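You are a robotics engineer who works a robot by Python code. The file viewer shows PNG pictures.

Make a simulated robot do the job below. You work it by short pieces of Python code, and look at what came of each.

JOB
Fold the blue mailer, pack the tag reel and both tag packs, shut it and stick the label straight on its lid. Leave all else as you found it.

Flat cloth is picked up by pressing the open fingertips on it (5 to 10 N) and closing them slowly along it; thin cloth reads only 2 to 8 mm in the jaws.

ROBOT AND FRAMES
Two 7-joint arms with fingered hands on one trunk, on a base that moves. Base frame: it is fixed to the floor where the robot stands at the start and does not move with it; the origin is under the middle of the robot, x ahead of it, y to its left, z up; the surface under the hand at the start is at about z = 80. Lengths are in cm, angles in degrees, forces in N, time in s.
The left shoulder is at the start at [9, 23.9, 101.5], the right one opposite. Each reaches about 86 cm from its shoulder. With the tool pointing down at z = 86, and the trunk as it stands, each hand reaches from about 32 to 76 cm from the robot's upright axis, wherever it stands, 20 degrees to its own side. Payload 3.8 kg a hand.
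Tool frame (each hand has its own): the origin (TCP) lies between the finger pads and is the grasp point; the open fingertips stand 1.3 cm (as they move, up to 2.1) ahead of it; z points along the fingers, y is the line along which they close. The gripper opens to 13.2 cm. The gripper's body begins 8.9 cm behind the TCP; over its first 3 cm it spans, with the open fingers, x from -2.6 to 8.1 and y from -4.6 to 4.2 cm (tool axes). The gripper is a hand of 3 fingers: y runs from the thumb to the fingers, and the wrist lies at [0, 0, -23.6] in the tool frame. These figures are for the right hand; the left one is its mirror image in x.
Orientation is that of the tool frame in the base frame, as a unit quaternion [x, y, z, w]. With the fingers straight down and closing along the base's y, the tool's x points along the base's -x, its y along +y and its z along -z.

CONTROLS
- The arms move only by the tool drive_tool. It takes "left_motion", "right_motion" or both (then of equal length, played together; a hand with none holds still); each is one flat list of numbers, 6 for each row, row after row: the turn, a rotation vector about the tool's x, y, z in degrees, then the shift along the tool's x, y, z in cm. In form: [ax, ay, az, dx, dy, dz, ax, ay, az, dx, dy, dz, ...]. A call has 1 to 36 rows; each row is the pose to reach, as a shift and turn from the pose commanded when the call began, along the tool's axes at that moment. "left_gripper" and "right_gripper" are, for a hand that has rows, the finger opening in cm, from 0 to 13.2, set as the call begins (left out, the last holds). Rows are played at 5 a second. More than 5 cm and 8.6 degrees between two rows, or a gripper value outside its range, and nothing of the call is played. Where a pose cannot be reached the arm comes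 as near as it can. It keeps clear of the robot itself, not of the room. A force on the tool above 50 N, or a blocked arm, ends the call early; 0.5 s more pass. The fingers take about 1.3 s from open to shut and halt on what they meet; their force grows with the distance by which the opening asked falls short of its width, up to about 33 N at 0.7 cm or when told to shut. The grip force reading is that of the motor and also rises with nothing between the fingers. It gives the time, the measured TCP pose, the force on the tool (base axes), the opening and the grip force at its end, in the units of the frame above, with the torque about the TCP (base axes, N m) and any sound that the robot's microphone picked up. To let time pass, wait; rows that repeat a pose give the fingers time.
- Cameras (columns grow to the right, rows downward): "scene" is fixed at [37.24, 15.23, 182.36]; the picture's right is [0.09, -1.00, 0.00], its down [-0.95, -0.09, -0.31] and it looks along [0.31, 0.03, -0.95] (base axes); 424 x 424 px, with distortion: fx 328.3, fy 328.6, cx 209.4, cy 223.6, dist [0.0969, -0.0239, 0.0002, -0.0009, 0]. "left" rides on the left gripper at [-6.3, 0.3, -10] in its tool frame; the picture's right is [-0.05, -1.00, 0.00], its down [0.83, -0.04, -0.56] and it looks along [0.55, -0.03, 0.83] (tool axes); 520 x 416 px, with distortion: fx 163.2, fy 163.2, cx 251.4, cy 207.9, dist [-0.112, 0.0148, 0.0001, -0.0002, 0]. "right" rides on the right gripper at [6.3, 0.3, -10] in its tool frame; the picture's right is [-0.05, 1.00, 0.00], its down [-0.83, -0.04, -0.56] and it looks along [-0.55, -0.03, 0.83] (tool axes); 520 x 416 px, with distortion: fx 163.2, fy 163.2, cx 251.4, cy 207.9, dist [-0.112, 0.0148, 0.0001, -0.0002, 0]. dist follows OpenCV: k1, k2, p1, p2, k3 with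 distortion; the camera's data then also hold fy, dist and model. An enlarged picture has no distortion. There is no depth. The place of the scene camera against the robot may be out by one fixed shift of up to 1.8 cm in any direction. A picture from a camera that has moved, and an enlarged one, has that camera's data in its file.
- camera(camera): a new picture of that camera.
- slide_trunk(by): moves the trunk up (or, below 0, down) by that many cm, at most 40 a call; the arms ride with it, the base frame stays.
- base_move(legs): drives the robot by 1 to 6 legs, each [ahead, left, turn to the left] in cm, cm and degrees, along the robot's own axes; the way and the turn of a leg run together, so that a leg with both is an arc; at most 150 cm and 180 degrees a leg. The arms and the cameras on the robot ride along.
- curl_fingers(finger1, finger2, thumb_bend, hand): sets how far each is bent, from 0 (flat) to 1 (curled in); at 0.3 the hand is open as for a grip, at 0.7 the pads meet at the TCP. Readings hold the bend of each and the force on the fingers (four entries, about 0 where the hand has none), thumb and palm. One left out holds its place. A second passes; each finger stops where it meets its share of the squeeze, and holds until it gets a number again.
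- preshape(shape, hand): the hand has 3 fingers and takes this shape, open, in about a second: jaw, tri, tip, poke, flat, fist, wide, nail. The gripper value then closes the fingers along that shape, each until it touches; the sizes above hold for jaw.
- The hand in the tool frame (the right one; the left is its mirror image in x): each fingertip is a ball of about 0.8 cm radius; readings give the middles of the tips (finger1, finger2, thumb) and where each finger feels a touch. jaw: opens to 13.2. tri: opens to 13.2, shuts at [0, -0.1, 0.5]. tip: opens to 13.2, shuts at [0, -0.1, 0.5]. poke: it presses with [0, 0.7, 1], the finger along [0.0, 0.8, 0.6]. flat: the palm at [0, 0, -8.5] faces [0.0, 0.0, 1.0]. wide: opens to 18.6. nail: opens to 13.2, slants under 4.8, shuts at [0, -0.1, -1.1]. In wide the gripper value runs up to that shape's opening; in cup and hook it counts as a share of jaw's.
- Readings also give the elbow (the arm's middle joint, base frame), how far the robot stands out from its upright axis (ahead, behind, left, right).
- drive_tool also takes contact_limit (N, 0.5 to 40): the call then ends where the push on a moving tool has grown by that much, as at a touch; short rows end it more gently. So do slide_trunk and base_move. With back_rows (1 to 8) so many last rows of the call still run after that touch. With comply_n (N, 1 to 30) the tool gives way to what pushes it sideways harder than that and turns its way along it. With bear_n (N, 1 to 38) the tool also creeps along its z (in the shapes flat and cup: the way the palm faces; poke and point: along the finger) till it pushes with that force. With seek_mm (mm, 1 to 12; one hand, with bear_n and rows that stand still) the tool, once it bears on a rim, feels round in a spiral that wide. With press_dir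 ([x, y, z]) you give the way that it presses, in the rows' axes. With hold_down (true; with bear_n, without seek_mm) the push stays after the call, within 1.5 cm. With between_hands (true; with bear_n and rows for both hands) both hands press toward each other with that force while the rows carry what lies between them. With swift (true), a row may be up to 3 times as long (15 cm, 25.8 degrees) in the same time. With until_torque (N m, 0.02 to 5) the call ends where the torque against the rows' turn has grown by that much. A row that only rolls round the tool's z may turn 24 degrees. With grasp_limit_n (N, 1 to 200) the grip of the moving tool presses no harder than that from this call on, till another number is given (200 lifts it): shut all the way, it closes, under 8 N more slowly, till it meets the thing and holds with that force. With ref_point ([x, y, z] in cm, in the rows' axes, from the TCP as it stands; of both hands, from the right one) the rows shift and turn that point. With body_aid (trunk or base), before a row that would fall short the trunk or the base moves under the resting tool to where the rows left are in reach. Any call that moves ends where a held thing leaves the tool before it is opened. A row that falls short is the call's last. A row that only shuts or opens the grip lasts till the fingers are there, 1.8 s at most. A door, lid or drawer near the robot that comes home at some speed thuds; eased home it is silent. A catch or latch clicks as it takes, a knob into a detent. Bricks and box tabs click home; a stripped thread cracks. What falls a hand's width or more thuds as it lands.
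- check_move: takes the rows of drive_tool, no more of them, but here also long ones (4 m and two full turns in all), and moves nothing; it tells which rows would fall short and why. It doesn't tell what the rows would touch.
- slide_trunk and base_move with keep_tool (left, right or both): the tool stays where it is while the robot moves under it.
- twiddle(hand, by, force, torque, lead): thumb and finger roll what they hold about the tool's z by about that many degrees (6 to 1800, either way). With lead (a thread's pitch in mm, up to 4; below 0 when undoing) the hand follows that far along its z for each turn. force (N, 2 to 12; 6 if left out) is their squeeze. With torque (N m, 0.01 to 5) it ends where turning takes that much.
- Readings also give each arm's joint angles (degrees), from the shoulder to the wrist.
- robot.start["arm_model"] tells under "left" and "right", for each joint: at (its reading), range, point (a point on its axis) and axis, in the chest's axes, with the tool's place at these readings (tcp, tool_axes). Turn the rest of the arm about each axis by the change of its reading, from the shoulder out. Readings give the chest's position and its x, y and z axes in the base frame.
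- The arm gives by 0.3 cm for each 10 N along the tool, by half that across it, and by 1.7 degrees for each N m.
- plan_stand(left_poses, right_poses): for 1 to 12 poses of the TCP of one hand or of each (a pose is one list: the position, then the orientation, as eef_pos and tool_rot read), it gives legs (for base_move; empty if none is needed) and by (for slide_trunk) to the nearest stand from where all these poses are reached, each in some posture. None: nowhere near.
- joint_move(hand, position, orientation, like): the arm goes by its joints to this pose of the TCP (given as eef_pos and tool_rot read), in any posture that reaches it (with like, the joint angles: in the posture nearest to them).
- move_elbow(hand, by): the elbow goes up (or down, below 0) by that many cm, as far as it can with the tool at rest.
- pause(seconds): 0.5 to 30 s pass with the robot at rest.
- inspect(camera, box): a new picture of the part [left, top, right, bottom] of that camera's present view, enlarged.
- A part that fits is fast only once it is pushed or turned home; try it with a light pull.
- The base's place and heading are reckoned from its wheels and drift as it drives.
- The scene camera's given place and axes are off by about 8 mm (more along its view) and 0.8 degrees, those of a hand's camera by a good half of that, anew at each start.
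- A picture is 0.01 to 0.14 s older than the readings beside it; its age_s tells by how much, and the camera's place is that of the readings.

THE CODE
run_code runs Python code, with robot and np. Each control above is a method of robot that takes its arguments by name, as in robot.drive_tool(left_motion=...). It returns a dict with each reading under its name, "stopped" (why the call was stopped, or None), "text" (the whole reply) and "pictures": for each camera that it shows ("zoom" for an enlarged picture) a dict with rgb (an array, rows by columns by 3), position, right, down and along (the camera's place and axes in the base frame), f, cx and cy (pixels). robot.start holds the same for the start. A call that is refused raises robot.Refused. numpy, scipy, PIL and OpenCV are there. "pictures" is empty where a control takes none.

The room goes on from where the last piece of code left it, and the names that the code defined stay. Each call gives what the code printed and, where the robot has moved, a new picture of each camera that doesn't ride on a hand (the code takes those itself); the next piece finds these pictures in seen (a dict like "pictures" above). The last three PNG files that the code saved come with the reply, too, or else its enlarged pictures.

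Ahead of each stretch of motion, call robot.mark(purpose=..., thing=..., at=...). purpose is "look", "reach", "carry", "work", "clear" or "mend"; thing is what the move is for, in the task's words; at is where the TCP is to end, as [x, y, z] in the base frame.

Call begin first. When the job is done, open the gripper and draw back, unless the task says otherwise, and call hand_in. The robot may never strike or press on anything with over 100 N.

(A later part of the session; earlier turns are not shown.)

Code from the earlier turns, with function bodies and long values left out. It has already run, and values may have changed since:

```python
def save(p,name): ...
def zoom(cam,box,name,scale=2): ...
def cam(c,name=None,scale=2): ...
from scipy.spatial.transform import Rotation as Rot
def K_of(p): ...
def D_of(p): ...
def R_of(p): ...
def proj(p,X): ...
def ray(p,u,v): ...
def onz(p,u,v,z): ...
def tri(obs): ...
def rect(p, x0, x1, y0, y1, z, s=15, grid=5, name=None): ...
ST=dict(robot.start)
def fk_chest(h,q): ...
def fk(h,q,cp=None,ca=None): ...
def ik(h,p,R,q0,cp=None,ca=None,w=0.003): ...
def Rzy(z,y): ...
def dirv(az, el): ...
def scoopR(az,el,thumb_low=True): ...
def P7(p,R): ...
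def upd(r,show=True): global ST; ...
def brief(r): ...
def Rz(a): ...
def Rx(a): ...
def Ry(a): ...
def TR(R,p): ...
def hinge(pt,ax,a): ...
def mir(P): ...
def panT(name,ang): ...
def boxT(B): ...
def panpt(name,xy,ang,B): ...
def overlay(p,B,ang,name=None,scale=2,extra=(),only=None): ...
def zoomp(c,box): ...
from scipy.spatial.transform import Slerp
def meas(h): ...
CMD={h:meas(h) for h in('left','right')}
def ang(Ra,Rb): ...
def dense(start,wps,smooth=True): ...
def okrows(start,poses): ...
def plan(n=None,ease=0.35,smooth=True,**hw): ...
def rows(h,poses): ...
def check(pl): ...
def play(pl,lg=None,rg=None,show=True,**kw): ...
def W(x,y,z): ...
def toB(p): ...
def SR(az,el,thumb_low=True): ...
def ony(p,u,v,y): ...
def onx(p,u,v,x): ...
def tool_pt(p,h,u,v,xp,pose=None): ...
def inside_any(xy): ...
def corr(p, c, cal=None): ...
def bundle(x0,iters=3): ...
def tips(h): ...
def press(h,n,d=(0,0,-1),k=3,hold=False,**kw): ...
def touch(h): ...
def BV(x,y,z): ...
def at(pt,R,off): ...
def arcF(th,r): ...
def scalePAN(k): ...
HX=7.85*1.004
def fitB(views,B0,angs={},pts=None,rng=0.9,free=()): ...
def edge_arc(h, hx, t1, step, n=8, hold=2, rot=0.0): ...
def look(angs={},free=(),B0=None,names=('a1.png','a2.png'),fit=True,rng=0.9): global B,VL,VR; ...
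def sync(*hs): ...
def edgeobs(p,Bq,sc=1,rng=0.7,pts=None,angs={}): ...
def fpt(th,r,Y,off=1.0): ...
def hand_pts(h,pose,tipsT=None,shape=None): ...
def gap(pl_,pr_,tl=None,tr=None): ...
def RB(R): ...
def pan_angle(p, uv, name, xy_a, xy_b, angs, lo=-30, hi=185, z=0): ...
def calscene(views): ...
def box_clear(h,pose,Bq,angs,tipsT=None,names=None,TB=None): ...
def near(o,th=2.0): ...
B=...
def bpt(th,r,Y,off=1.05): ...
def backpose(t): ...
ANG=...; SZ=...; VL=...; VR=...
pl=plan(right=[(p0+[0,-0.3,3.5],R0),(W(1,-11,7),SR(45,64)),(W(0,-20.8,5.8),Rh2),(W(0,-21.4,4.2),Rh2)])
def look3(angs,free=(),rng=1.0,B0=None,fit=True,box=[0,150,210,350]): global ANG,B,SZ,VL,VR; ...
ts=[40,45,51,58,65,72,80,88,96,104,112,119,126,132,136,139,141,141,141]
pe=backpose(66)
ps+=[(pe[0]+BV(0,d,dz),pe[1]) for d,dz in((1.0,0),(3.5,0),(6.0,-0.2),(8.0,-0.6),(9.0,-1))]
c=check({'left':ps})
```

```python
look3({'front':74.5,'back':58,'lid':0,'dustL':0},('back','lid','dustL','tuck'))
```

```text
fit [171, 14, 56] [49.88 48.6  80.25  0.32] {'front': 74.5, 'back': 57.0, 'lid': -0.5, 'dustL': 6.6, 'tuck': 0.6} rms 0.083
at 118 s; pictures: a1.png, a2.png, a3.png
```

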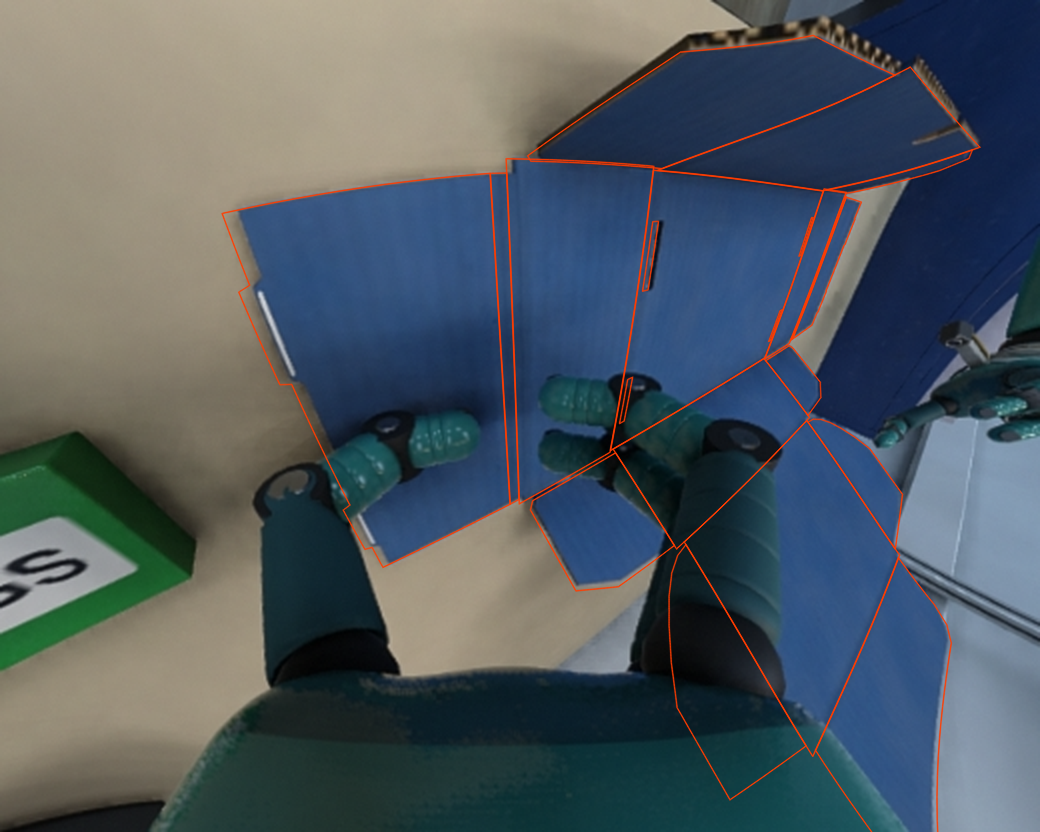

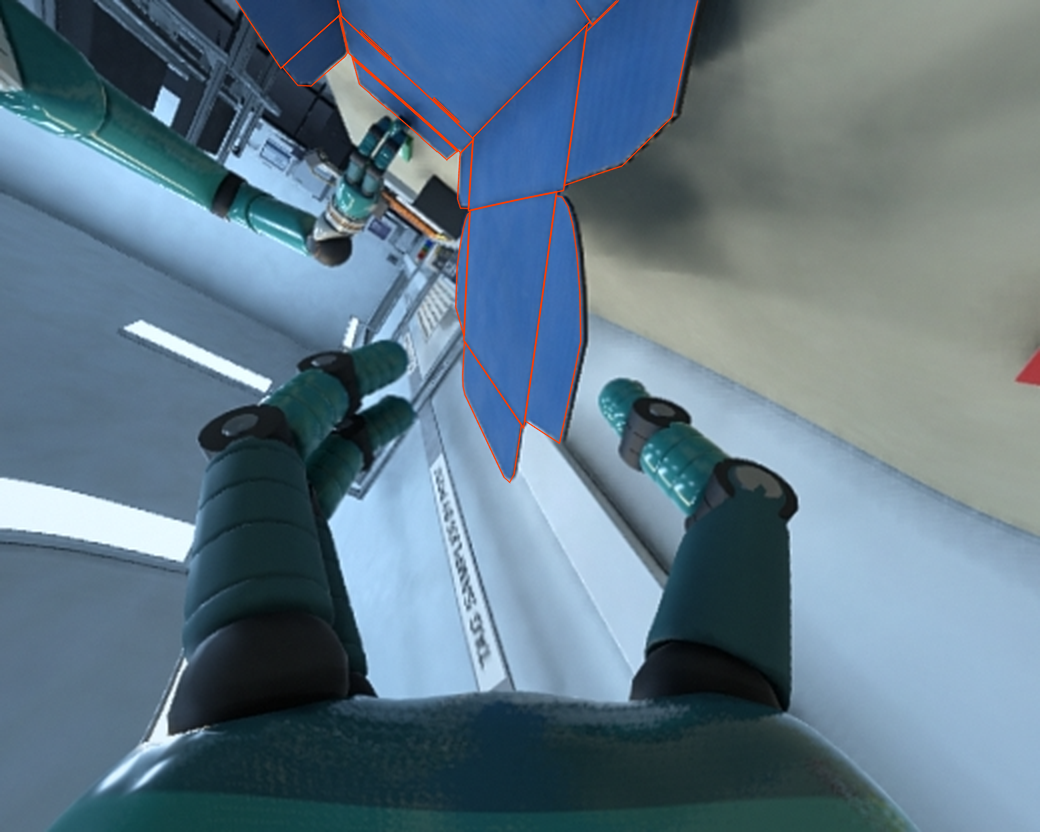

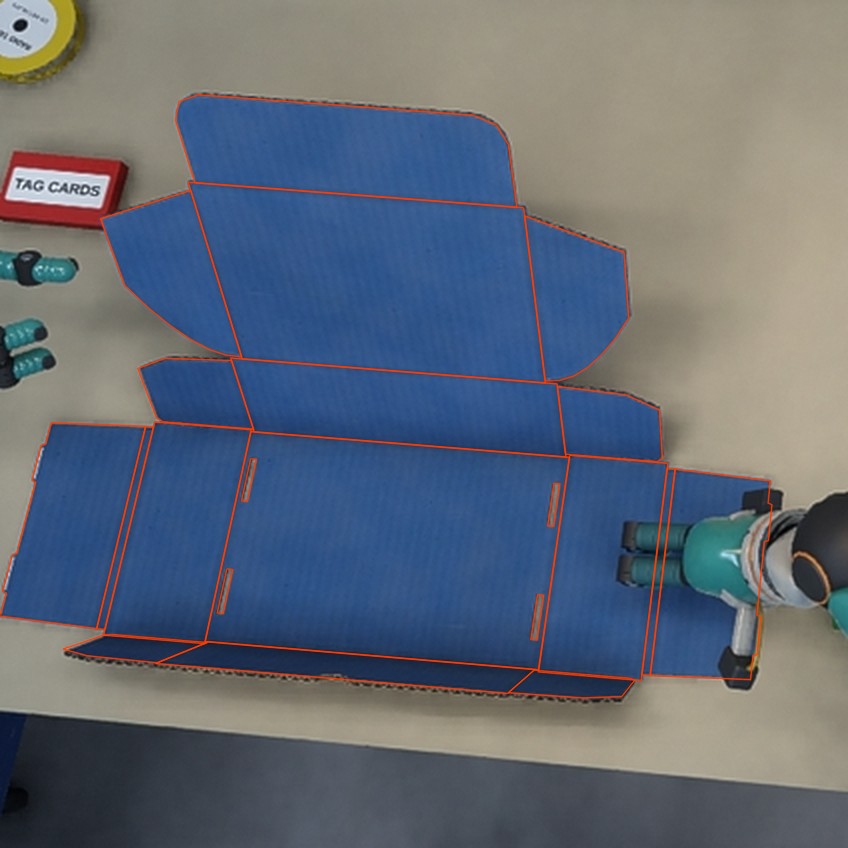

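```python
TCL={'left':[[-1.2,0.9,0.5],[1.2,0.9,0.5],[0,-0.95,0.42]],'right':[[1.2,0.9,0.5],[-1.2,0.9,0.5],[0,-0.95,0.42]]}
def ear_path(h,ear,th0,alphas,tipsT,lead,a=5.3,b=2.9,el=30,roll0=None,fixed=False,other={}):
    s=1 if ear[-1]=='L' else -1; back=ear[0]=='b'; wall='back' if back else 'front'; sx=1 if back else -1
    out=[]
    for al in alphas:
        M=np.interp(al,[0,15,25,45,130,142],[0,0.08,0.09,0.065,0.075,0.14])
        th=th0 if fixed else min(90,th0+M*(b/a)*np.cos(np.radians(al))/0.0034)
        an=dict(other); an.update({wall:th,ear:al}); T=boxT(B)@panT(ear,an)
        c=(T@np.array([sx*(HX+b),s*(12.05+a),0,1]))[:3]; n=-T[:3,2]
        roll=sx*(90-th)*np.interp(al,[0,90],[0.9,0.2])
        R=RB(Ry(roll))@SR(-90*s,el)
        lo,hi=0.3,5
        for _ in range(14):
            d=(lo+hi)/2; ps=at(c+n*d,R,lead)
            if box_clear(h,ps,B,an,tipsT,[ear])[ear][0]>0.04: hi=d
            else: lo=d
        out.append((ps,an,d))
    return out
als=[0,12,25,40,55,70,85,100,112,124,134,141]
LEAD=np.array([0,0.3,0.5])
EB=ear_path('left','beL',57,als,TCL['left'],LEAD,other={'front':74.5})
for ps,an,d in EB: print(round(an['back']),an['beL'],round(d,1),toB(ps[0]),near(box_clear('left',ps,B,an,TCL['left']),1.5))
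EF=ear_path('left','feL',74.5,als,TCL['left'],LEAD,other={'back':57,'beL':70})
for ps,an,d in EF: print(round(an['front']),an['feL'],round(d,1),toB(ps[0]),near(box_clear('left',ps,B,an,TCL['left']),1.5))
```

```text
57 0 2.7 [11.7  17.93  0.96] {'beL': (0.0, 5), 'table': (-1.4, 32)}
67 12 2.6 [10.34 18.36  2.1 ] {'beL': (0.1, 4), 'outL': (1.3, 26), 'inL': (1.1, 32), 'table': (-0.4, 32)}
70 25 2.5 [ 8.89 18.49  2.71] {'beL': (0.1, 4), 'outL': (0.9, 26), 'rollL': (0.9, 28), 'inL': (0.3, 32), 'table': (0.2, 32)}
66 40 2.4 [ 7.62 18.22  3.29] {'beL': (0.1, 4), 'outL': (1.3, 26), 'rollL': (1.2, 28), 'inL': (0.5, 32), 'table': (0.7, 32)}
63 55 2.2 [ 6.43 17.45  3.98] {'beL': (0.1, 0), 'inL': (1.2, 32), 'table': (1.4, 32)}
61 70 1.9 [ 5.52 16.25  4.63] {'beL': (0.0, 0)}
58 85 1.6 [ 5.06 14.69  5.18] {'beL': (0.0, 0)}
55 100 1.6 [ 5.03 13.31  5.52] {'beL': (0.1, 12)}
53 112 1.8 [ 5.21 12.28  5.68] {'beL': (0.0, 12)}
50 124 1.9 [ 5.55 11.21  5.69] {'beL': (0.0, 12)}
46 134 1.9 [ 6.19 10.3   5.63] {'beL': (0.0, 12)}
40 141 1.8 [7.02 9.67 5.5 ] {'beL': (0.0, 12)}
74 0 2.6 [-11.12  17.93   2.1 ] {'feL': (0.0, 16), 'table': (-0.5, 32)}
85 12 2.5 [-9.45 18.33  2.75] {'feL': (0.0, 16), 'outL': (1.2, 26), 'rollL': (1.4, 28), 'inL': (0.9, 32), 'table': (0.2, 32)}
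88 25 2.4 [-7.94 18.45  2.89] {'feL': (0.0, 12), 'outL': (0.9, 26), 'rollL': (0.8, 28), 'inL': (0.1, 32), 'table': (0.3, 32)}
83 40 2.3 [-6.6  18.18  3.06] {'feL': (0.1, 12), 'outL': (1.1, 26), 'rollL': (1.0, 28), 'inL': (0.2, 32), 'table': (0.5, 32)}
81 55 2.1 [-5.28 17.43  3.36] {'feL': (0.0, 12), 'outL': (1.3, 28), 'rollL': (1.1, 29), 'inL': (0.5, 32), 'table': (0.8, 32)}
78 70 1.9 [-4.23 16.23  3.71] {'feL': (0.0, 12), 'outL': (1.4, 29), 'rollL': (1.3, 30), 'inL': (0.9, 32), 'table': (1.1, 32)}
75 85 1.6 [-3.63 14.69  4.09] {'feL': (0.1, 12), 'outL': (1.4, 32), 'rollL': (1.3, 32), 'inL': (1.2, 32)}
73 100 1.7 [-3.5  13.35  4.41] {'feL': (0.0, 0)}
70 112 1.8 [-3.59 12.36  4.63] {'feL': (0.0, 0)}
68 124 2.0 [-3.88 11.32  4.76] {'feL': (0.1, 0)}
64 134 2.1 [-4.47 10.43  4.91] {'feL': (0.1, 0)}
58 141 2.0 [-5.27  9.8   5.07] {'feL': (0.0, 0)}
at 118 s; pictures: none, as the robot has not moved
```

```python
als=[0,12,25,40,55,70,85,100,112,124,133,139]
EB=ear_path('left','beL',57,als,TCL['left'],LEAD,a=5.6,b=3.8,el=42,other={'front':74.5})
for ps,an,d in EB: print(round(an['back']),an['beL'],round(d,1),toB(ps[0]),near(box_clear('left',ps,B,an,TCL['left']),1.5))
EF=ear_path('left','feL',74.5,als,TCL['left'],LEAD,a=5.6,b=3.6,el=42,other={'back':57,'beL':70})
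for ps,an,d in EF: print(round(an['front']),an['feL'],round(d,1),toB(ps[0]),near(box_clear('left',ps,B,an,TCL['left']),1.5))
sync('left')
s0=EB[0][0]
pre=(s0[0]+BV(1.0,0.0,0.2),s0[1])
pl=plan(n=12,left=[(W(14.5,23.5,8),Slerp([0,1],Rot.from_matrix([CMD['left'][1],s0[1]]))(0.7).as_matrix()),(s0[0]+BV(1.2,2.5,1.2),s0[1]),pre])
for p in pl['left']: print(toB(p[0]),near(box_clear('left',p,B,{'front':74.5,'back':57},TCL['left']),1.5),near(box_clear('left',p,B,{'front':74.5,'back':57}),1.0))
check(pl)
```

```text
57 0 2.6 [12.23 18.22  1.84] {'beL': (0.0, 4), 'table': (0.3, 24)}
69 12 2.7 [10.63 18.66  3.15] {'beL': (0.1, 4)}
73 25 2.7 [ 9.08 18.84  3.72] {'beL': (0.1, 4)}
68 40 2.7 [ 7.93 18.66  4.2 ] {'beL': (0.0, 4)}
65 55 2.5 [ 6.71 17.92  4.88] {'beL': (0.0, 4)}
62 70 2.2 [ 5.74 16.62  5.59] {'beL': (0.0, 4)}
58 85 1.7 [ 5.28 14.82  6.2 ] {'beL': (0.1, 4)}
55 100 1.7 [ 5.36 13.35  6.58] {'beL': (0.0, 12)}
52 112 1.9 [ 5.64 12.25  6.75] {'beL': (0.1, 12)}
49 124 1.9 [ 6.1  11.1   6.75] {'beL': (0.1, 12)}
45 133 2.0 [ 6.79 10.24  6.65] {'beL': (0.1, 12)}
38 139 1.9 [7.71 9.65 6.48] {'beL': (0.0, 12)}
74 0 2.6 [-11.34  18.22   2.89] {'feL': (0.0, 16), 'table': (1.3, 24)}
86 12 2.6 [-9.45 18.63  3.62] {'feL': (0.1, 16)}
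90 25 2.5 [-7.79 18.75  3.71] {'feL': (0.0, 16)}
85 40 2.5 [-6.51 18.5   3.85] {'feL': (0.1, 16)}
82 55 2.3 [-5.19 17.74  4.14] {'feL': (0.1, 16)}
79 70 2.1 [-4.11 16.48  4.52] {'feL': (0.1, 16)}
76 85 1.7 [-3.52 14.8   4.95] {'feL': (0.1, 12)}
72 100 1.8 [-3.45 13.39  5.32] {'feL': (0.1, 0)}
69 112 1.9 [-3.62 12.33  5.57] {'feL': (0.1, 0)}
67 124 2.1 [-3.99 11.21  5.72] {'feL': (0.1, 0)}
63 133 2.1 [-4.61 10.36  5.85] {'feL': (0.1, 0)}
57 139 2.1 [-5.45  9.78  6.01] {'feL': (0.0, 0)}
[12.48 21.5  15.48] {} {}
[12.96 22.08 14.85] {} {}
[13.42 22.6  14.07] {} {}
[13.8  22.99 13.14] {} {}
[14.11 23.26 12.09] {} {}
[14.32 23.42 10.93] {} {}
[14.45 23.49  9.69] {} {}
[14.5  23.5   8.42] {} {}
[14.42 23.38  7.11] {} {}
[14.11 22.82  5.71] {} {}
[13.74 21.91  4.34] {'beL': (1.3, 0)} {'table': (0.3, 24)}
[13.44 20.79  3.11] {'beL': (0.7, 0)} {'table': (-0.7, 24)}
[13.23 18.22  2.04] {'beL': (0.8, 4), 'table': (0.5, 24)} {'beL': (0.9, 0), 'dustL': (0.9, 8), 'table': (-1.7, 24)}
check: 13 rows; every row is in reach
left fingertips at the last pose, as now bent (base frame): [[63.3, 63.6, 85.4], [65.4, 63.7, 84.2], [61.1, 69.5, 79.2]]
at 118 s; pictures: scene
```

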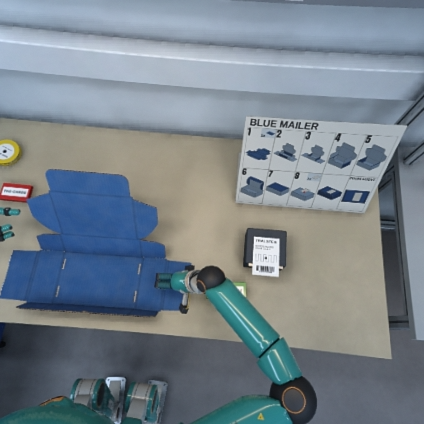

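```python
robot.mark(purpose='reach',thing='left back ear of the blue mailer',at=[float(v) for v in pre[0]])
r=play({'left':pl['left'][:10]},lg=0.2)
if ST['left_width']<1.5:
    robot.mark(purpose='work',thing='left back ear of the blue mailer',at=[float(v) for v in EB[-2][0][0]])
    wps=[(s0[0]+BV(1.2,2.4,1.3),s0[1]),(s0[0]+BV(0.9,0.1,0.6),s0[1])]+[(e[0][0]+BV(0,0,0.3 if i==0 else 0),e[0][1]) for i,e in enumerate(EB[:-1])][1:]
    pl=plan(n=19,left=wps,ease=0.2); pl['left']+=[pl['left'][-1]]*2
    c=check(pl)
    if 'every row' in c['text']:
        r=play(pl); print(ST['left_mean force'])
        look3({'front':74.5,'back':48,'beL':133},('back','beL'))
```

```text
t=120.5 stop=None
 l p=[63.96, 71.33, 85.93] F=[-0.5, -0.4, -0.6] T=[0.02, 0.02, 0.01] w=0.27 g=0.2 ff=[0.0, 0.0, 0.0, 0.0, 0.0, 0.0] q=[97, 56, -42, 38, -58, 106, 106]
 r p=[50.12, 27.02, 81.83] F=[-2.5, -0.7, 26.5] T=[-1.14, 0.04, -0.12] w=1.96 g=0.0 ff=[0.0, 0.0, 0.0, 0.0, 26.5, 0.0] q=[98, 92, -71, 113, 121, -57, -55]
  >right_touch: [-, -, [0.03, -4.37, -1.05]]
   left err [ 0.1  -0.17 -0.03] 0.3
check: 21 rows; every row is in reach
left fingertips at the last pose, as now bent (base frame): [[55.4, 57.8, 87.5], [57.7, 57.8, 87.1], [56.3, 59.3, 85.9]]
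t=124.8 stop=None
 l p=[56.67, 58.9, 87.04] F=[0.3, 1.0, 0.9] T=[0.0, 0.02, 0.03] w=0.0 g=20.0 ff=[0.2, 0.1, 0.1, 0.0, 0.0, 0.0] q=[84, 65, -36, 90, -62, 78, 134]
 r p=[50.13, 27.04, 81.84] F=[-1.7, 0.6, 26.7] T=[-1.08, 0.05, -0.1] w=1.99 g=0.0 ff=[0.0, 0.1, 0.0, 0.1, 26.4, 0.0] q=[98, 92, -71, 113, 121, -57, -55]
  >right_touch: [-, -, [-0.08, -4.39, -1.13]]
   left err [0.06 0.02 0.14] 0.3
[0.19, 0.96, 0.37]
fit [135, 37, 53] [49.86 48.62 80.25  0.34] {'front': 74.5, 'back': 48.2, 'beL': 131.9} rms 0.092
at 125 s; pictures: scene, a1.png, a2.png, a3.png
```

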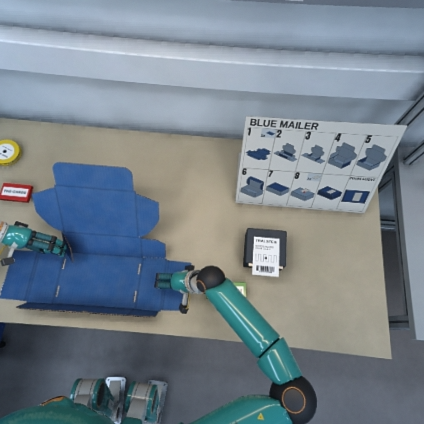

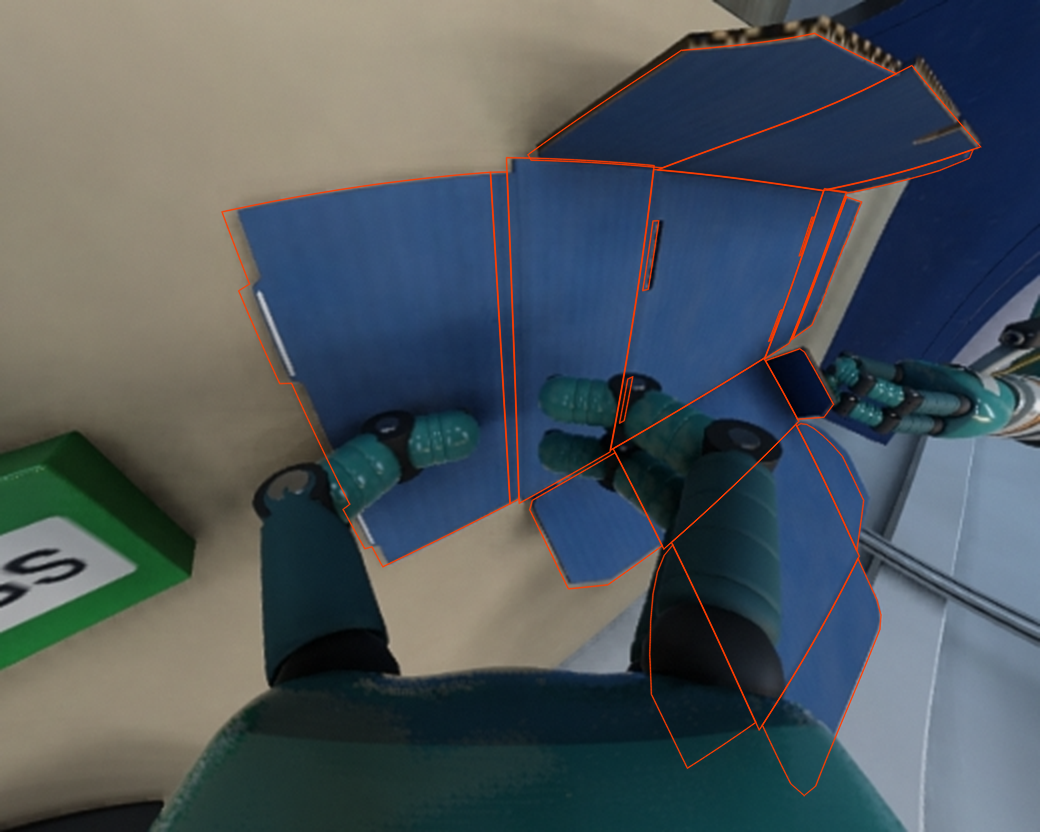

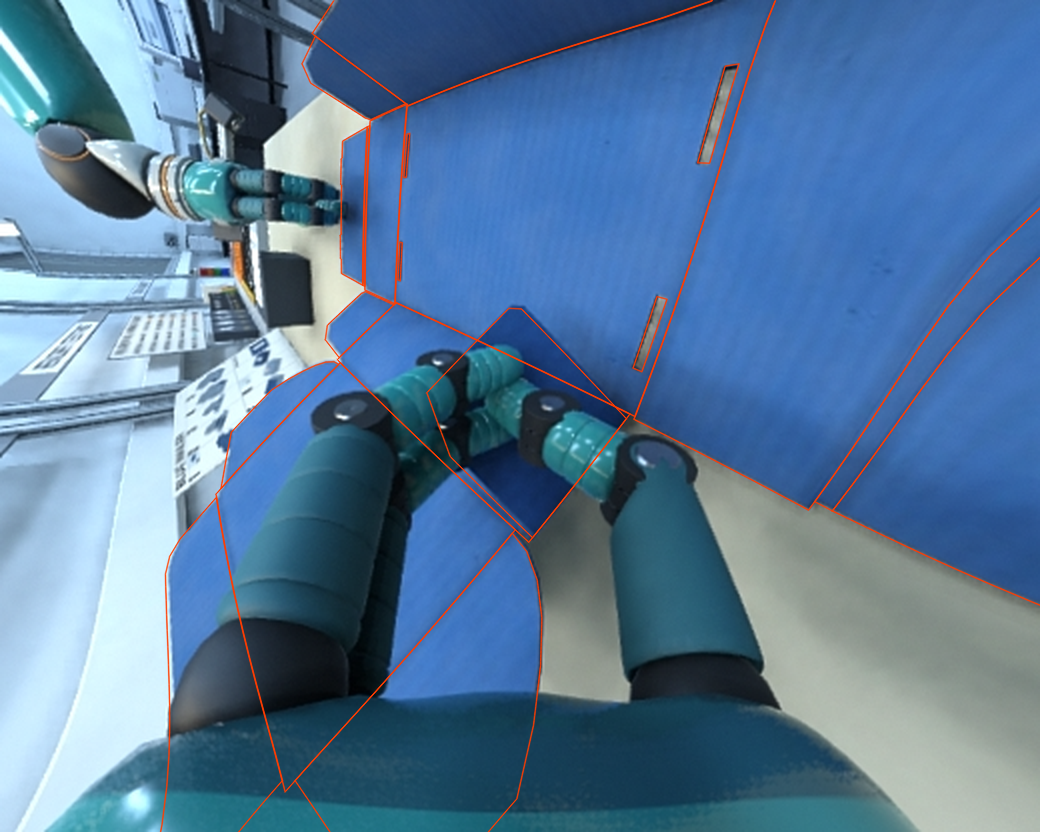

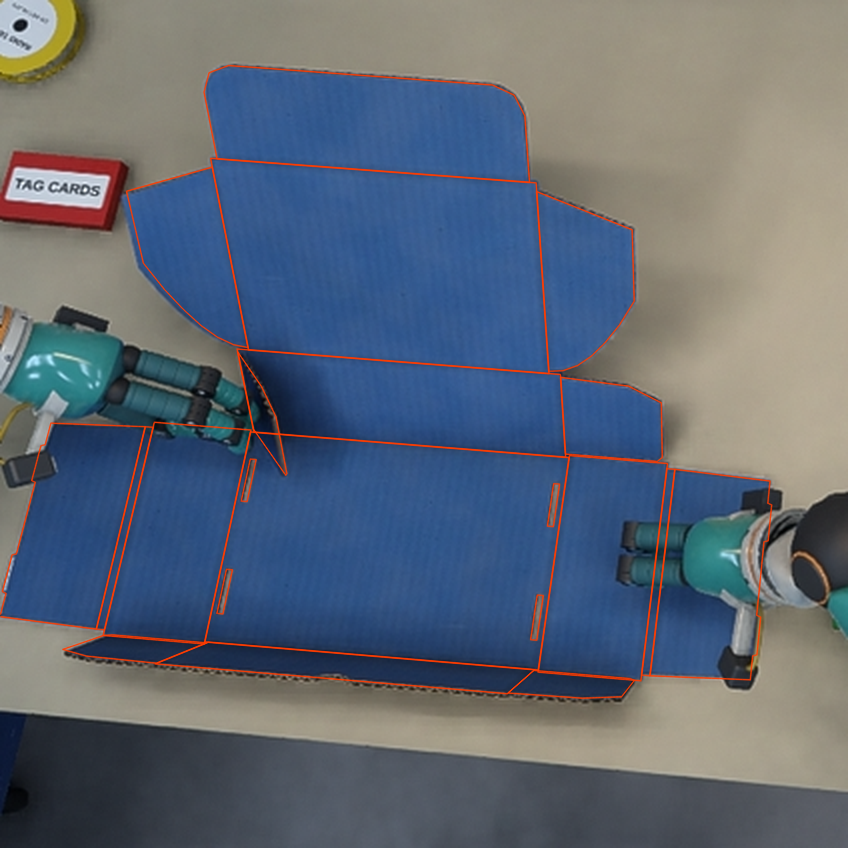

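```python
e=EB[-1][0]
r=play({'left':[((CMD['left'][0]+e[0])/2,e[1]),e,e]})
look3({'front':74.5,'back':45,'beL':137},('back','beL'))
r=upd(robot.pause(seconds=5)); print(ST.get('left_mean force'))
look3(ANG,('back','beL'))
```

```text
t=125.6 stop=None
 l p=[57.5, 58.4, 86.67] F=[1.0, 0.9, 0.2] T=[0.04, 0.01, 0.03] w=0.0 g=20.0 ff=[0.0, 0.0, 0.0, 0.1, 0.0, 0.0] q=[85, 63, -38, 87, -62, 79, 134]
 r p=[50.14, 27.03, 81.83] F=[-2.7, -0.4, 26.0] T=[-1.15, 0.05, -0.12] w=1.97 g=0.1 ff=[0.0, 0.0, 0.0, 0.0, 26.4, 0.0] q=[98, 92, -71, 113, 121, -57, -55]
  >right_touch: [-, -, [0.05, -4.5, -1.04]]
   left err [-0.03  0.11 -0.06] 0.2
fit [144, 35, 57] [49.86 48.63 80.25  0.34] {'front': 74.5, 'back': 41.8, 'beL': 137.7} rms 0.087
t=130.6 stop=None
 l p=[57.48, 58.39, 86.68] F=[-0.4, 1.6, 1.2] T=[-0.01, 0.01, 0.01] w=0.0 g=19.8 ff=[0.0, 0.1, 0.1, 0.1, 0.0, 0.0] q=[85, 63, -38, 87, -62, 79, 134]
 r p=[50.14, 27.02, 81.82] F=[-2.7, -0.8, 27.6] T=[-1.2, 0.01, -0.1] w=1.97 g=0.1 ff=[0.1, 0.0, 0.1, 0.0, 27.2, 0.0] q=[98, 92, -71, 113, 120, -57, -55]
  >right_touch: [-, -, [0.03, -4.4, -1.13]]
[-0.21, 0.66, 0.34]
fit [145, 35, 56] [49.85 48.63 80.25  0.34] {'front': 74.5, 'back': 41.8, 'beL': 137.8} rms 0.086
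at 131 s; pictures: scene, a1.png, a2.png, a3.png
```

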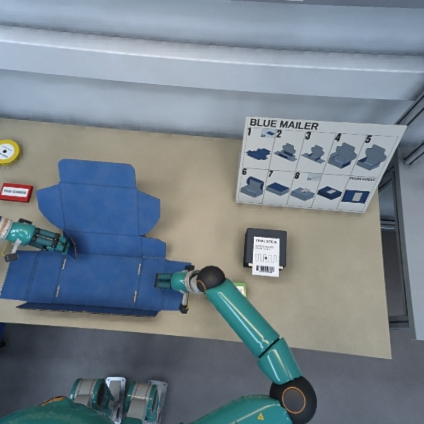

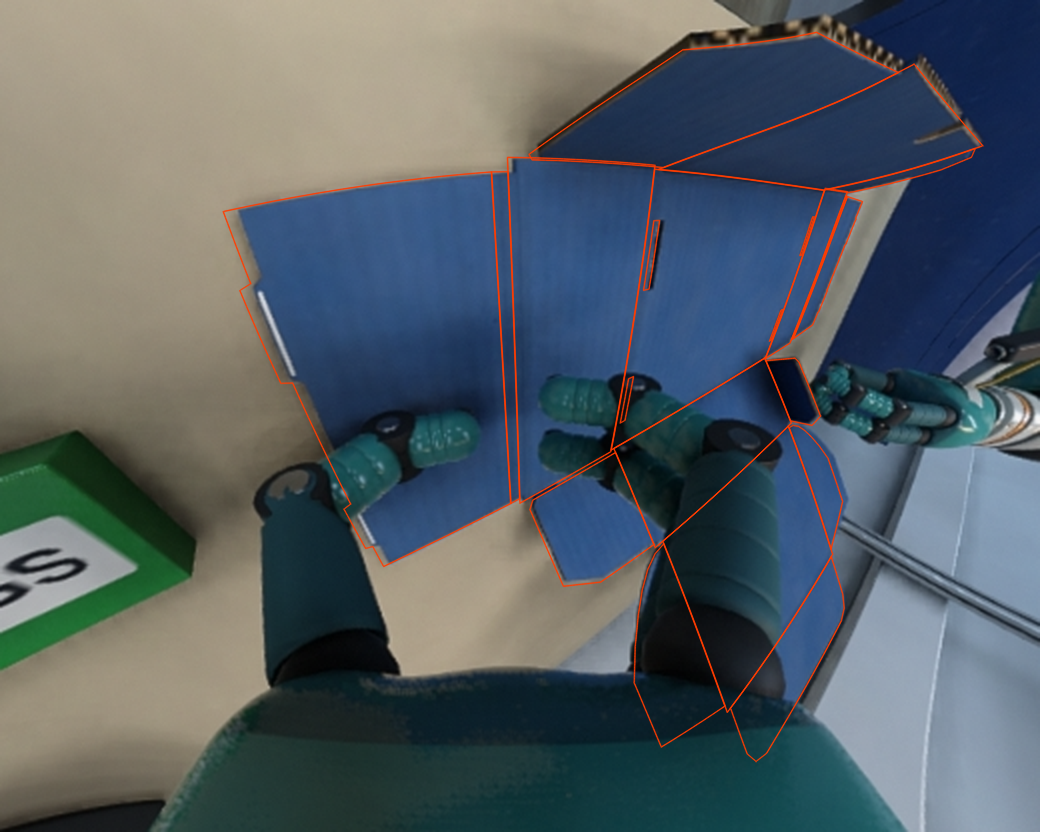

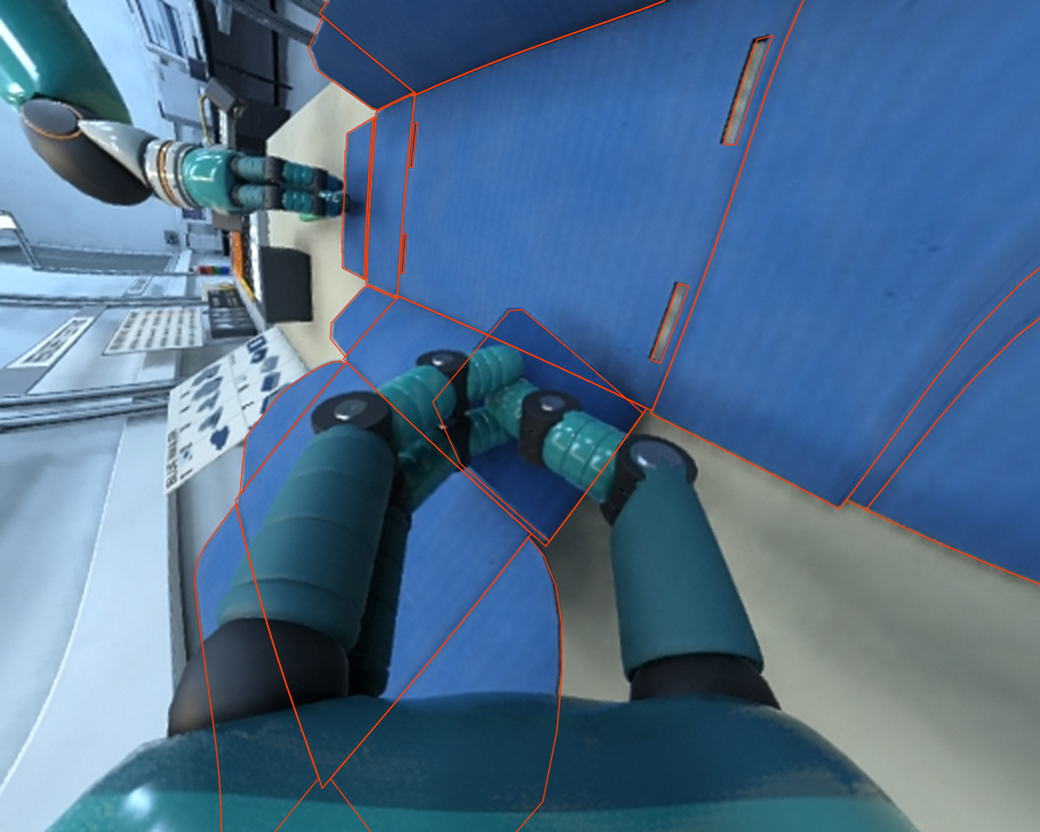

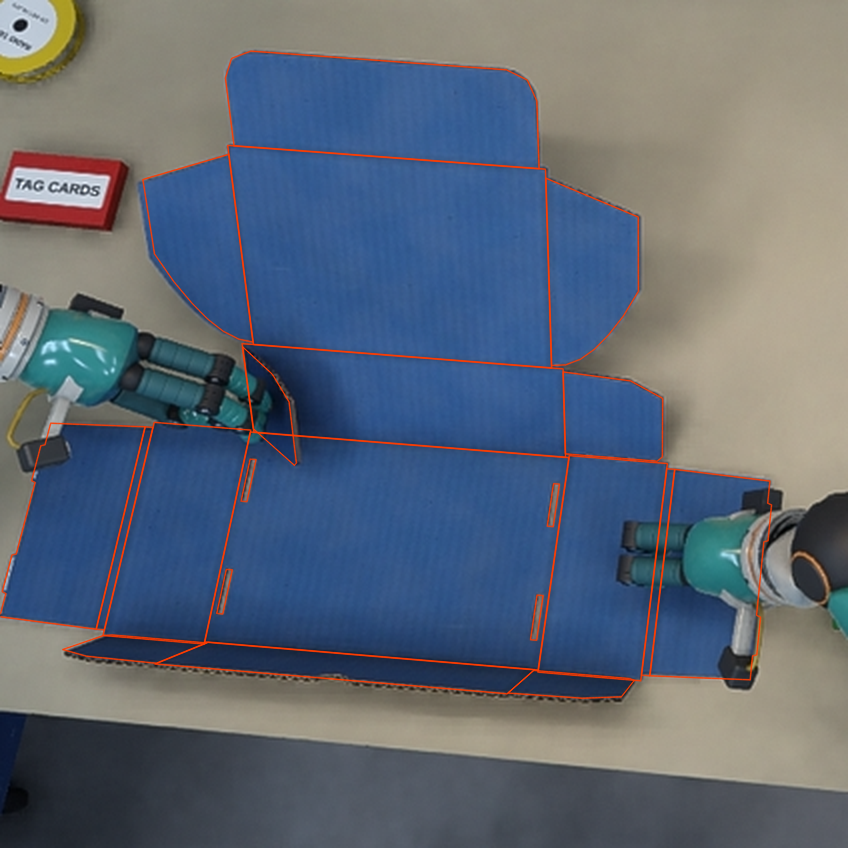

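```python
f0=EF[0][0]
robot.mark(purpose='reach',thing='left front ear of the blue mailer',at=[float(v) for v in f0[0]])
wps=[EB[8][0],EB[6][0],(W(4.3,18.5,6.0),EB[6][0][1]),(W(-2,22.0,5.2),SR(-90,42)),(W(-9.5,22.7,4.4),f0[1]),(W(-12.4,21.3,3.6),f0[1]),(f0[0]+BV(-0.9,0.2,0.1),f0[1])]
pl=plan(n=16,left=wps)
for p in pl['left']: print(toB(p[0]),near(box_clear('left',p,B,{'front':74.5,'back':57,'beL':70},TCL['left']),1.2))
c=check(pl)
if 'every row' in c['text']:
    r=play(pl)
    look3({'front':74.5,'back':56,'beL':70},('back','beL','front'))
```

```text
[ 6.61 10.63  6.7 ] {'beL': (-0.6, 28)}
[ 5.76 11.96  6.75] {'beL': (-0.8, 26)}
[ 5.46 13.66  6.45] {'beL': (-1.0, 24)}
[ 5.15 15.64  6.14] {'beL': (-1.0, 0)}
[ 4.62 17.79  6.05] {'beL': (1.1, 0)}
[ 3.6  19.35  5.89] {}
[ 1.67 20.69  5.64] {}
[-0.68 21.68  5.36] {}
[-2.84 22.13  5.11] {}
[-4.97 22.41  4.91] {}
[-7.06 22.6   4.72] {}
[-9.02 22.69  4.48] {}
[-11.08  22.35   4.09] {'feL': (1.0, 12)}
[-12.4   21.33   3.61] {}
[-12.38  20.     3.27] {'feL': (1.1, 14)}
[-12.21  18.4    2.99] {'feL': (0.9, 16)}
check: 16 rows; every row is in reach
left fingertips at the last pose, as now bent (base frame): [[36.3, 66.6, 82.9], [38.6, 66.6, 83.5], [37.5, 67.0, 83.0]]
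t=134.5 stop=None
 l p=[37.49, 67.13, 83.26] F=[-0.8, -0.4, 0.1] T=[0.01, 0.04, 0.01] w=0.0 g=20.1 ff=[0.0, 0.1, 0.1, 0.0, 0.0, 0.0] q=[-5, 90, 29, 137, -60, 45, 114]
 r p=[50.14, 27.05, 81.84] F=[-1.7, -1.1, 26.9] T=[-1.17, 0.03, -0.07] w=2.0 g=0.1 ff=[0.0, 0.0, 0.1, 0.1, 26.8, 0.1] q=[98, 92, -71, 113, 120, -57, -55]
  >right_touch: [-, -, [0.04, -4.43, -0.98]]
   left err [-0.05  0.17  0.02] 0.3
fit [164, 5, 58] [49.86 48.63 80.25  0.39] {'front': 74.5, 'back': 42.0, 'beL': 82.7} rms 0.107
at 135 s; pictures: scene, a1.png, a2.png, a3.png
```

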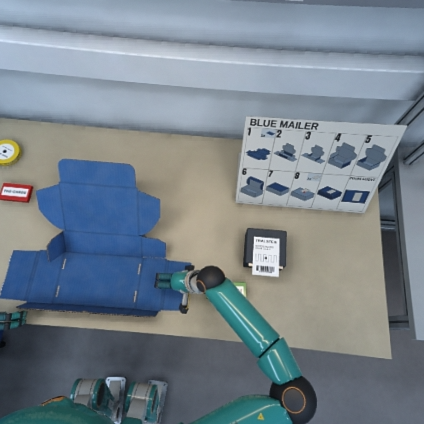

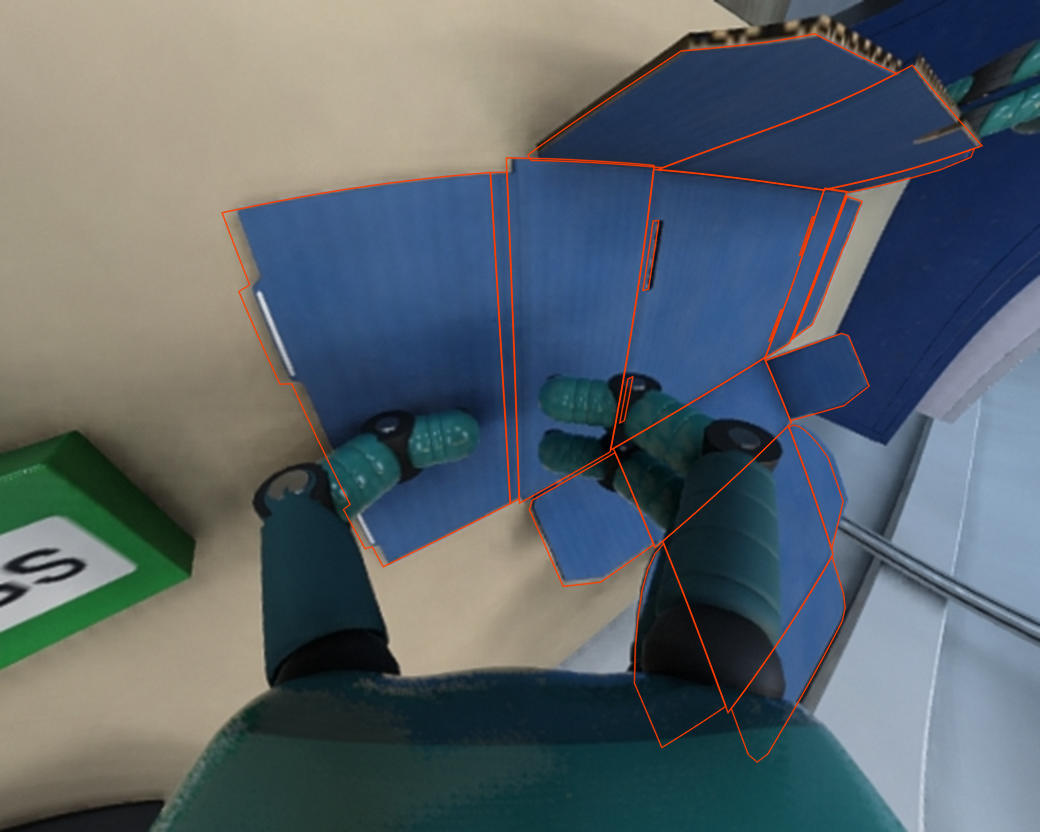

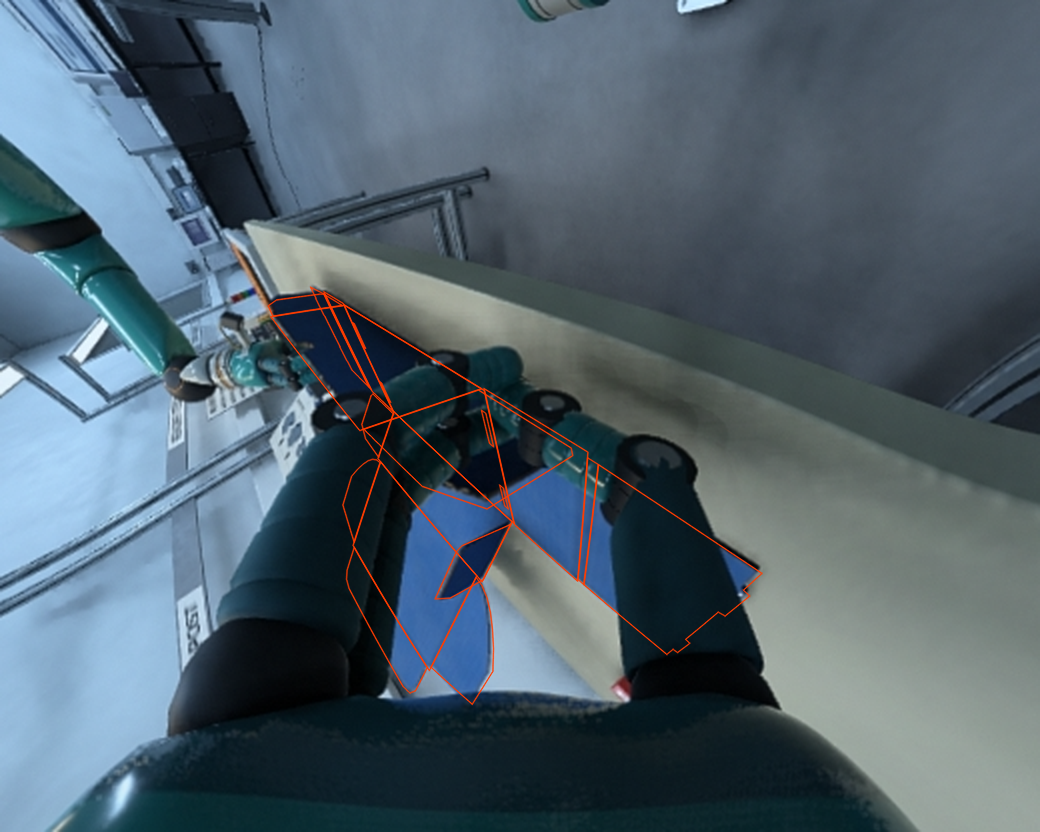

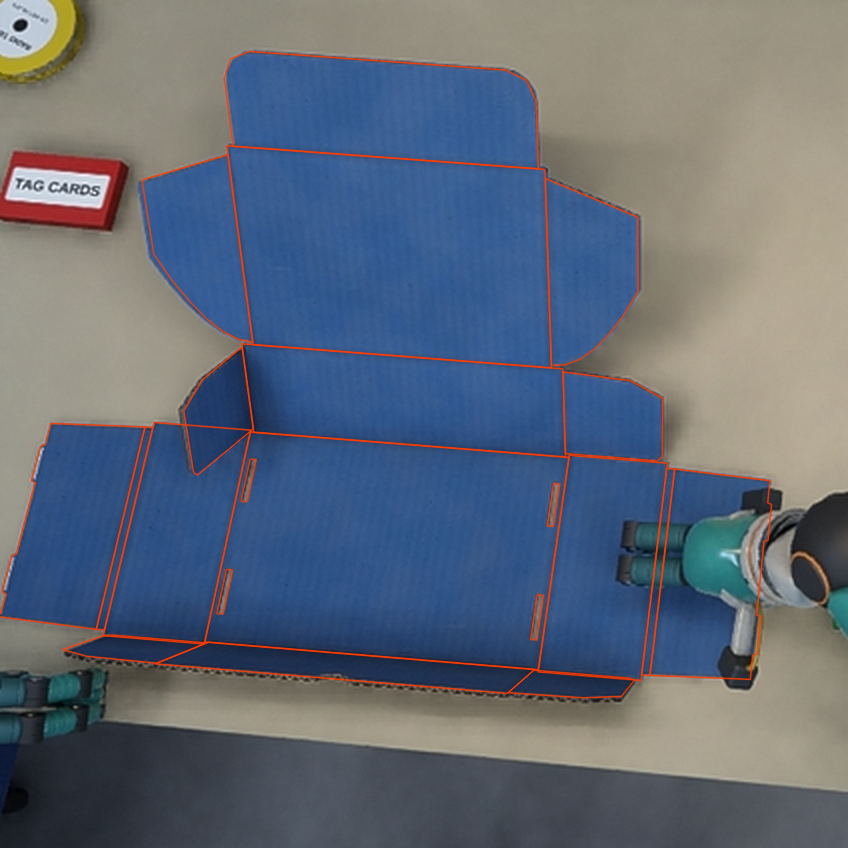

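```python
def ear_path(h,ear,ths,alphas,tipsT,lead,a=5.6,bs=(3.6,2.8),el=42,other={}):
    s=1 if ear[-1]=='L' else -1; back=ear[0]=='b'; wall='back' if back else 'front'; sx=1 if back else -1
    out=[]
    for al in alphas:
        th=np.interp(al,*ths); b=np.interp(al,[30,90],bs)
        an=dict(other); an.update({wall:th,ear:al}); T=boxT(B)@panT(ear,an)
        c=(T@np.array([sx*(HX+b),s*(12.05+a),0,1]))[:3]; n=-T[:3,2]
        R=RB(Ry(sx*(90-th)*np.interp(al,[0,90],[0.9,0.2])))@SR(-90*s,el)
        lo,hi=0.3,5
        for _ in range(14):
            d=(lo+hi)/2; ps=at(c+n*d,R,lead)
            if box_clear(h,ps,B,an,tipsT,[ear])[ear][0]>0.04: hi=d
            else: lo=d
        out.append((ps,an,d))
    return out
als=[0,12,25,40,55,70,85,100,112,123,132]
EF=ear_path('left','feL',([0,12,25,45,80,132],[74.5,84,87,84,79,75]),als,TCL['left'],LEAD,other={'back':42,'beL':83})
for ps,an,d in EF: print(round(an['front']),an['feL'],round(d,1),toB(ps[0]),near(box_clear('left',ps,B,an,TCL['left']),1.2))
robot.mark(purpose='work',thing='left front ear of the blue mailer',at=[float(v) for v in EF[-1][0][0]])
pl=plan(n=15,left=[e[0] for e in EF[1:]],ease=0.25); pl['left']+=[pl['left'][-1]]
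c=check(pl)
if 'every row' in c['text']:
    r=play(pl)
    look3({'front':73,'back':42,'beL':83,'feL':130},('front','feL'))
```

```text
74 0 2.6 [-11.34  18.22   2.89] {'feL': (0.0, 16)}
84 12 2.6 [-9.62 18.64  3.55] {'feL': (0.0, 16)}
87 25 2.5 [-8.01 18.77  3.71] {'feL': (0.0, 16)}
85 40 2.5 [-6.51 18.5   3.72] {'feL': (0.1, 16)}
83 55 2.3 [-5.08 17.74  3.77] {'feL': (0.0, 16)}
80 70 2.1 [-3.91 16.48  3.89] {'feL': (0.1, 16)}
79 85 1.7 [-3.13 14.82  3.99] {'feL': (0.0, 16)}
77 100 1.8 [-2.81 13.4   4.11] {'feL': (0.0, 0)}
77 112 2.0 [-2.77 12.35  4.22] {'feL': (0.1, 0)}
76 123 2.1 [-2.91 11.35  4.27] {'feL': (0.0, 0)}
75 132 2.2 [-3.16 10.52  4.28] {'feL': (0.1, 0)}
check: 16 rows; every row is in reach
left fingertips at the last pose, as now bent (base frame): [[45.3, 58.7, 84.4], [47.7, 58.7, 84.5], [46.5, 59.1, 84.3]]
t=138.6 stop=None
 l p=[46.63, 59.27, 84.58] F=[0.9, 0.5, 0.4] T=[0.03, -0.02, -0.05] w=0.0 g=20.2 ff=[0.1, 0.0, 0.1, 0.0, 0.1, 0.0] q=[-19, 138, 32, 116, 1, 31, 80]
 r p=[50.16, 26.95, 81.85] F=[-2.3, -0.2, 27.6] T=[-1.19, 0.04, -0.14] w=2.0 g=0.2 ff=[0.0, 0.1, 0.1, 0.0, 27.9, 0.0] q=[98, 91, -71, 113, 120, -57, -55]
  >right_touch: [-, -, [0.0, -4.47, -1.01]]
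   left err [-0.    0.15  0.05] 0.3
fit [142, 25, 48] [50.2  48.63 80.25 -0.24] {'front': 74.1, 'back': 42.0, 'beL': 83.0, 'feL': 130.0} rms 0.077
at 139 s; pictures: scene, a1.png, a2.png, a3.png
```

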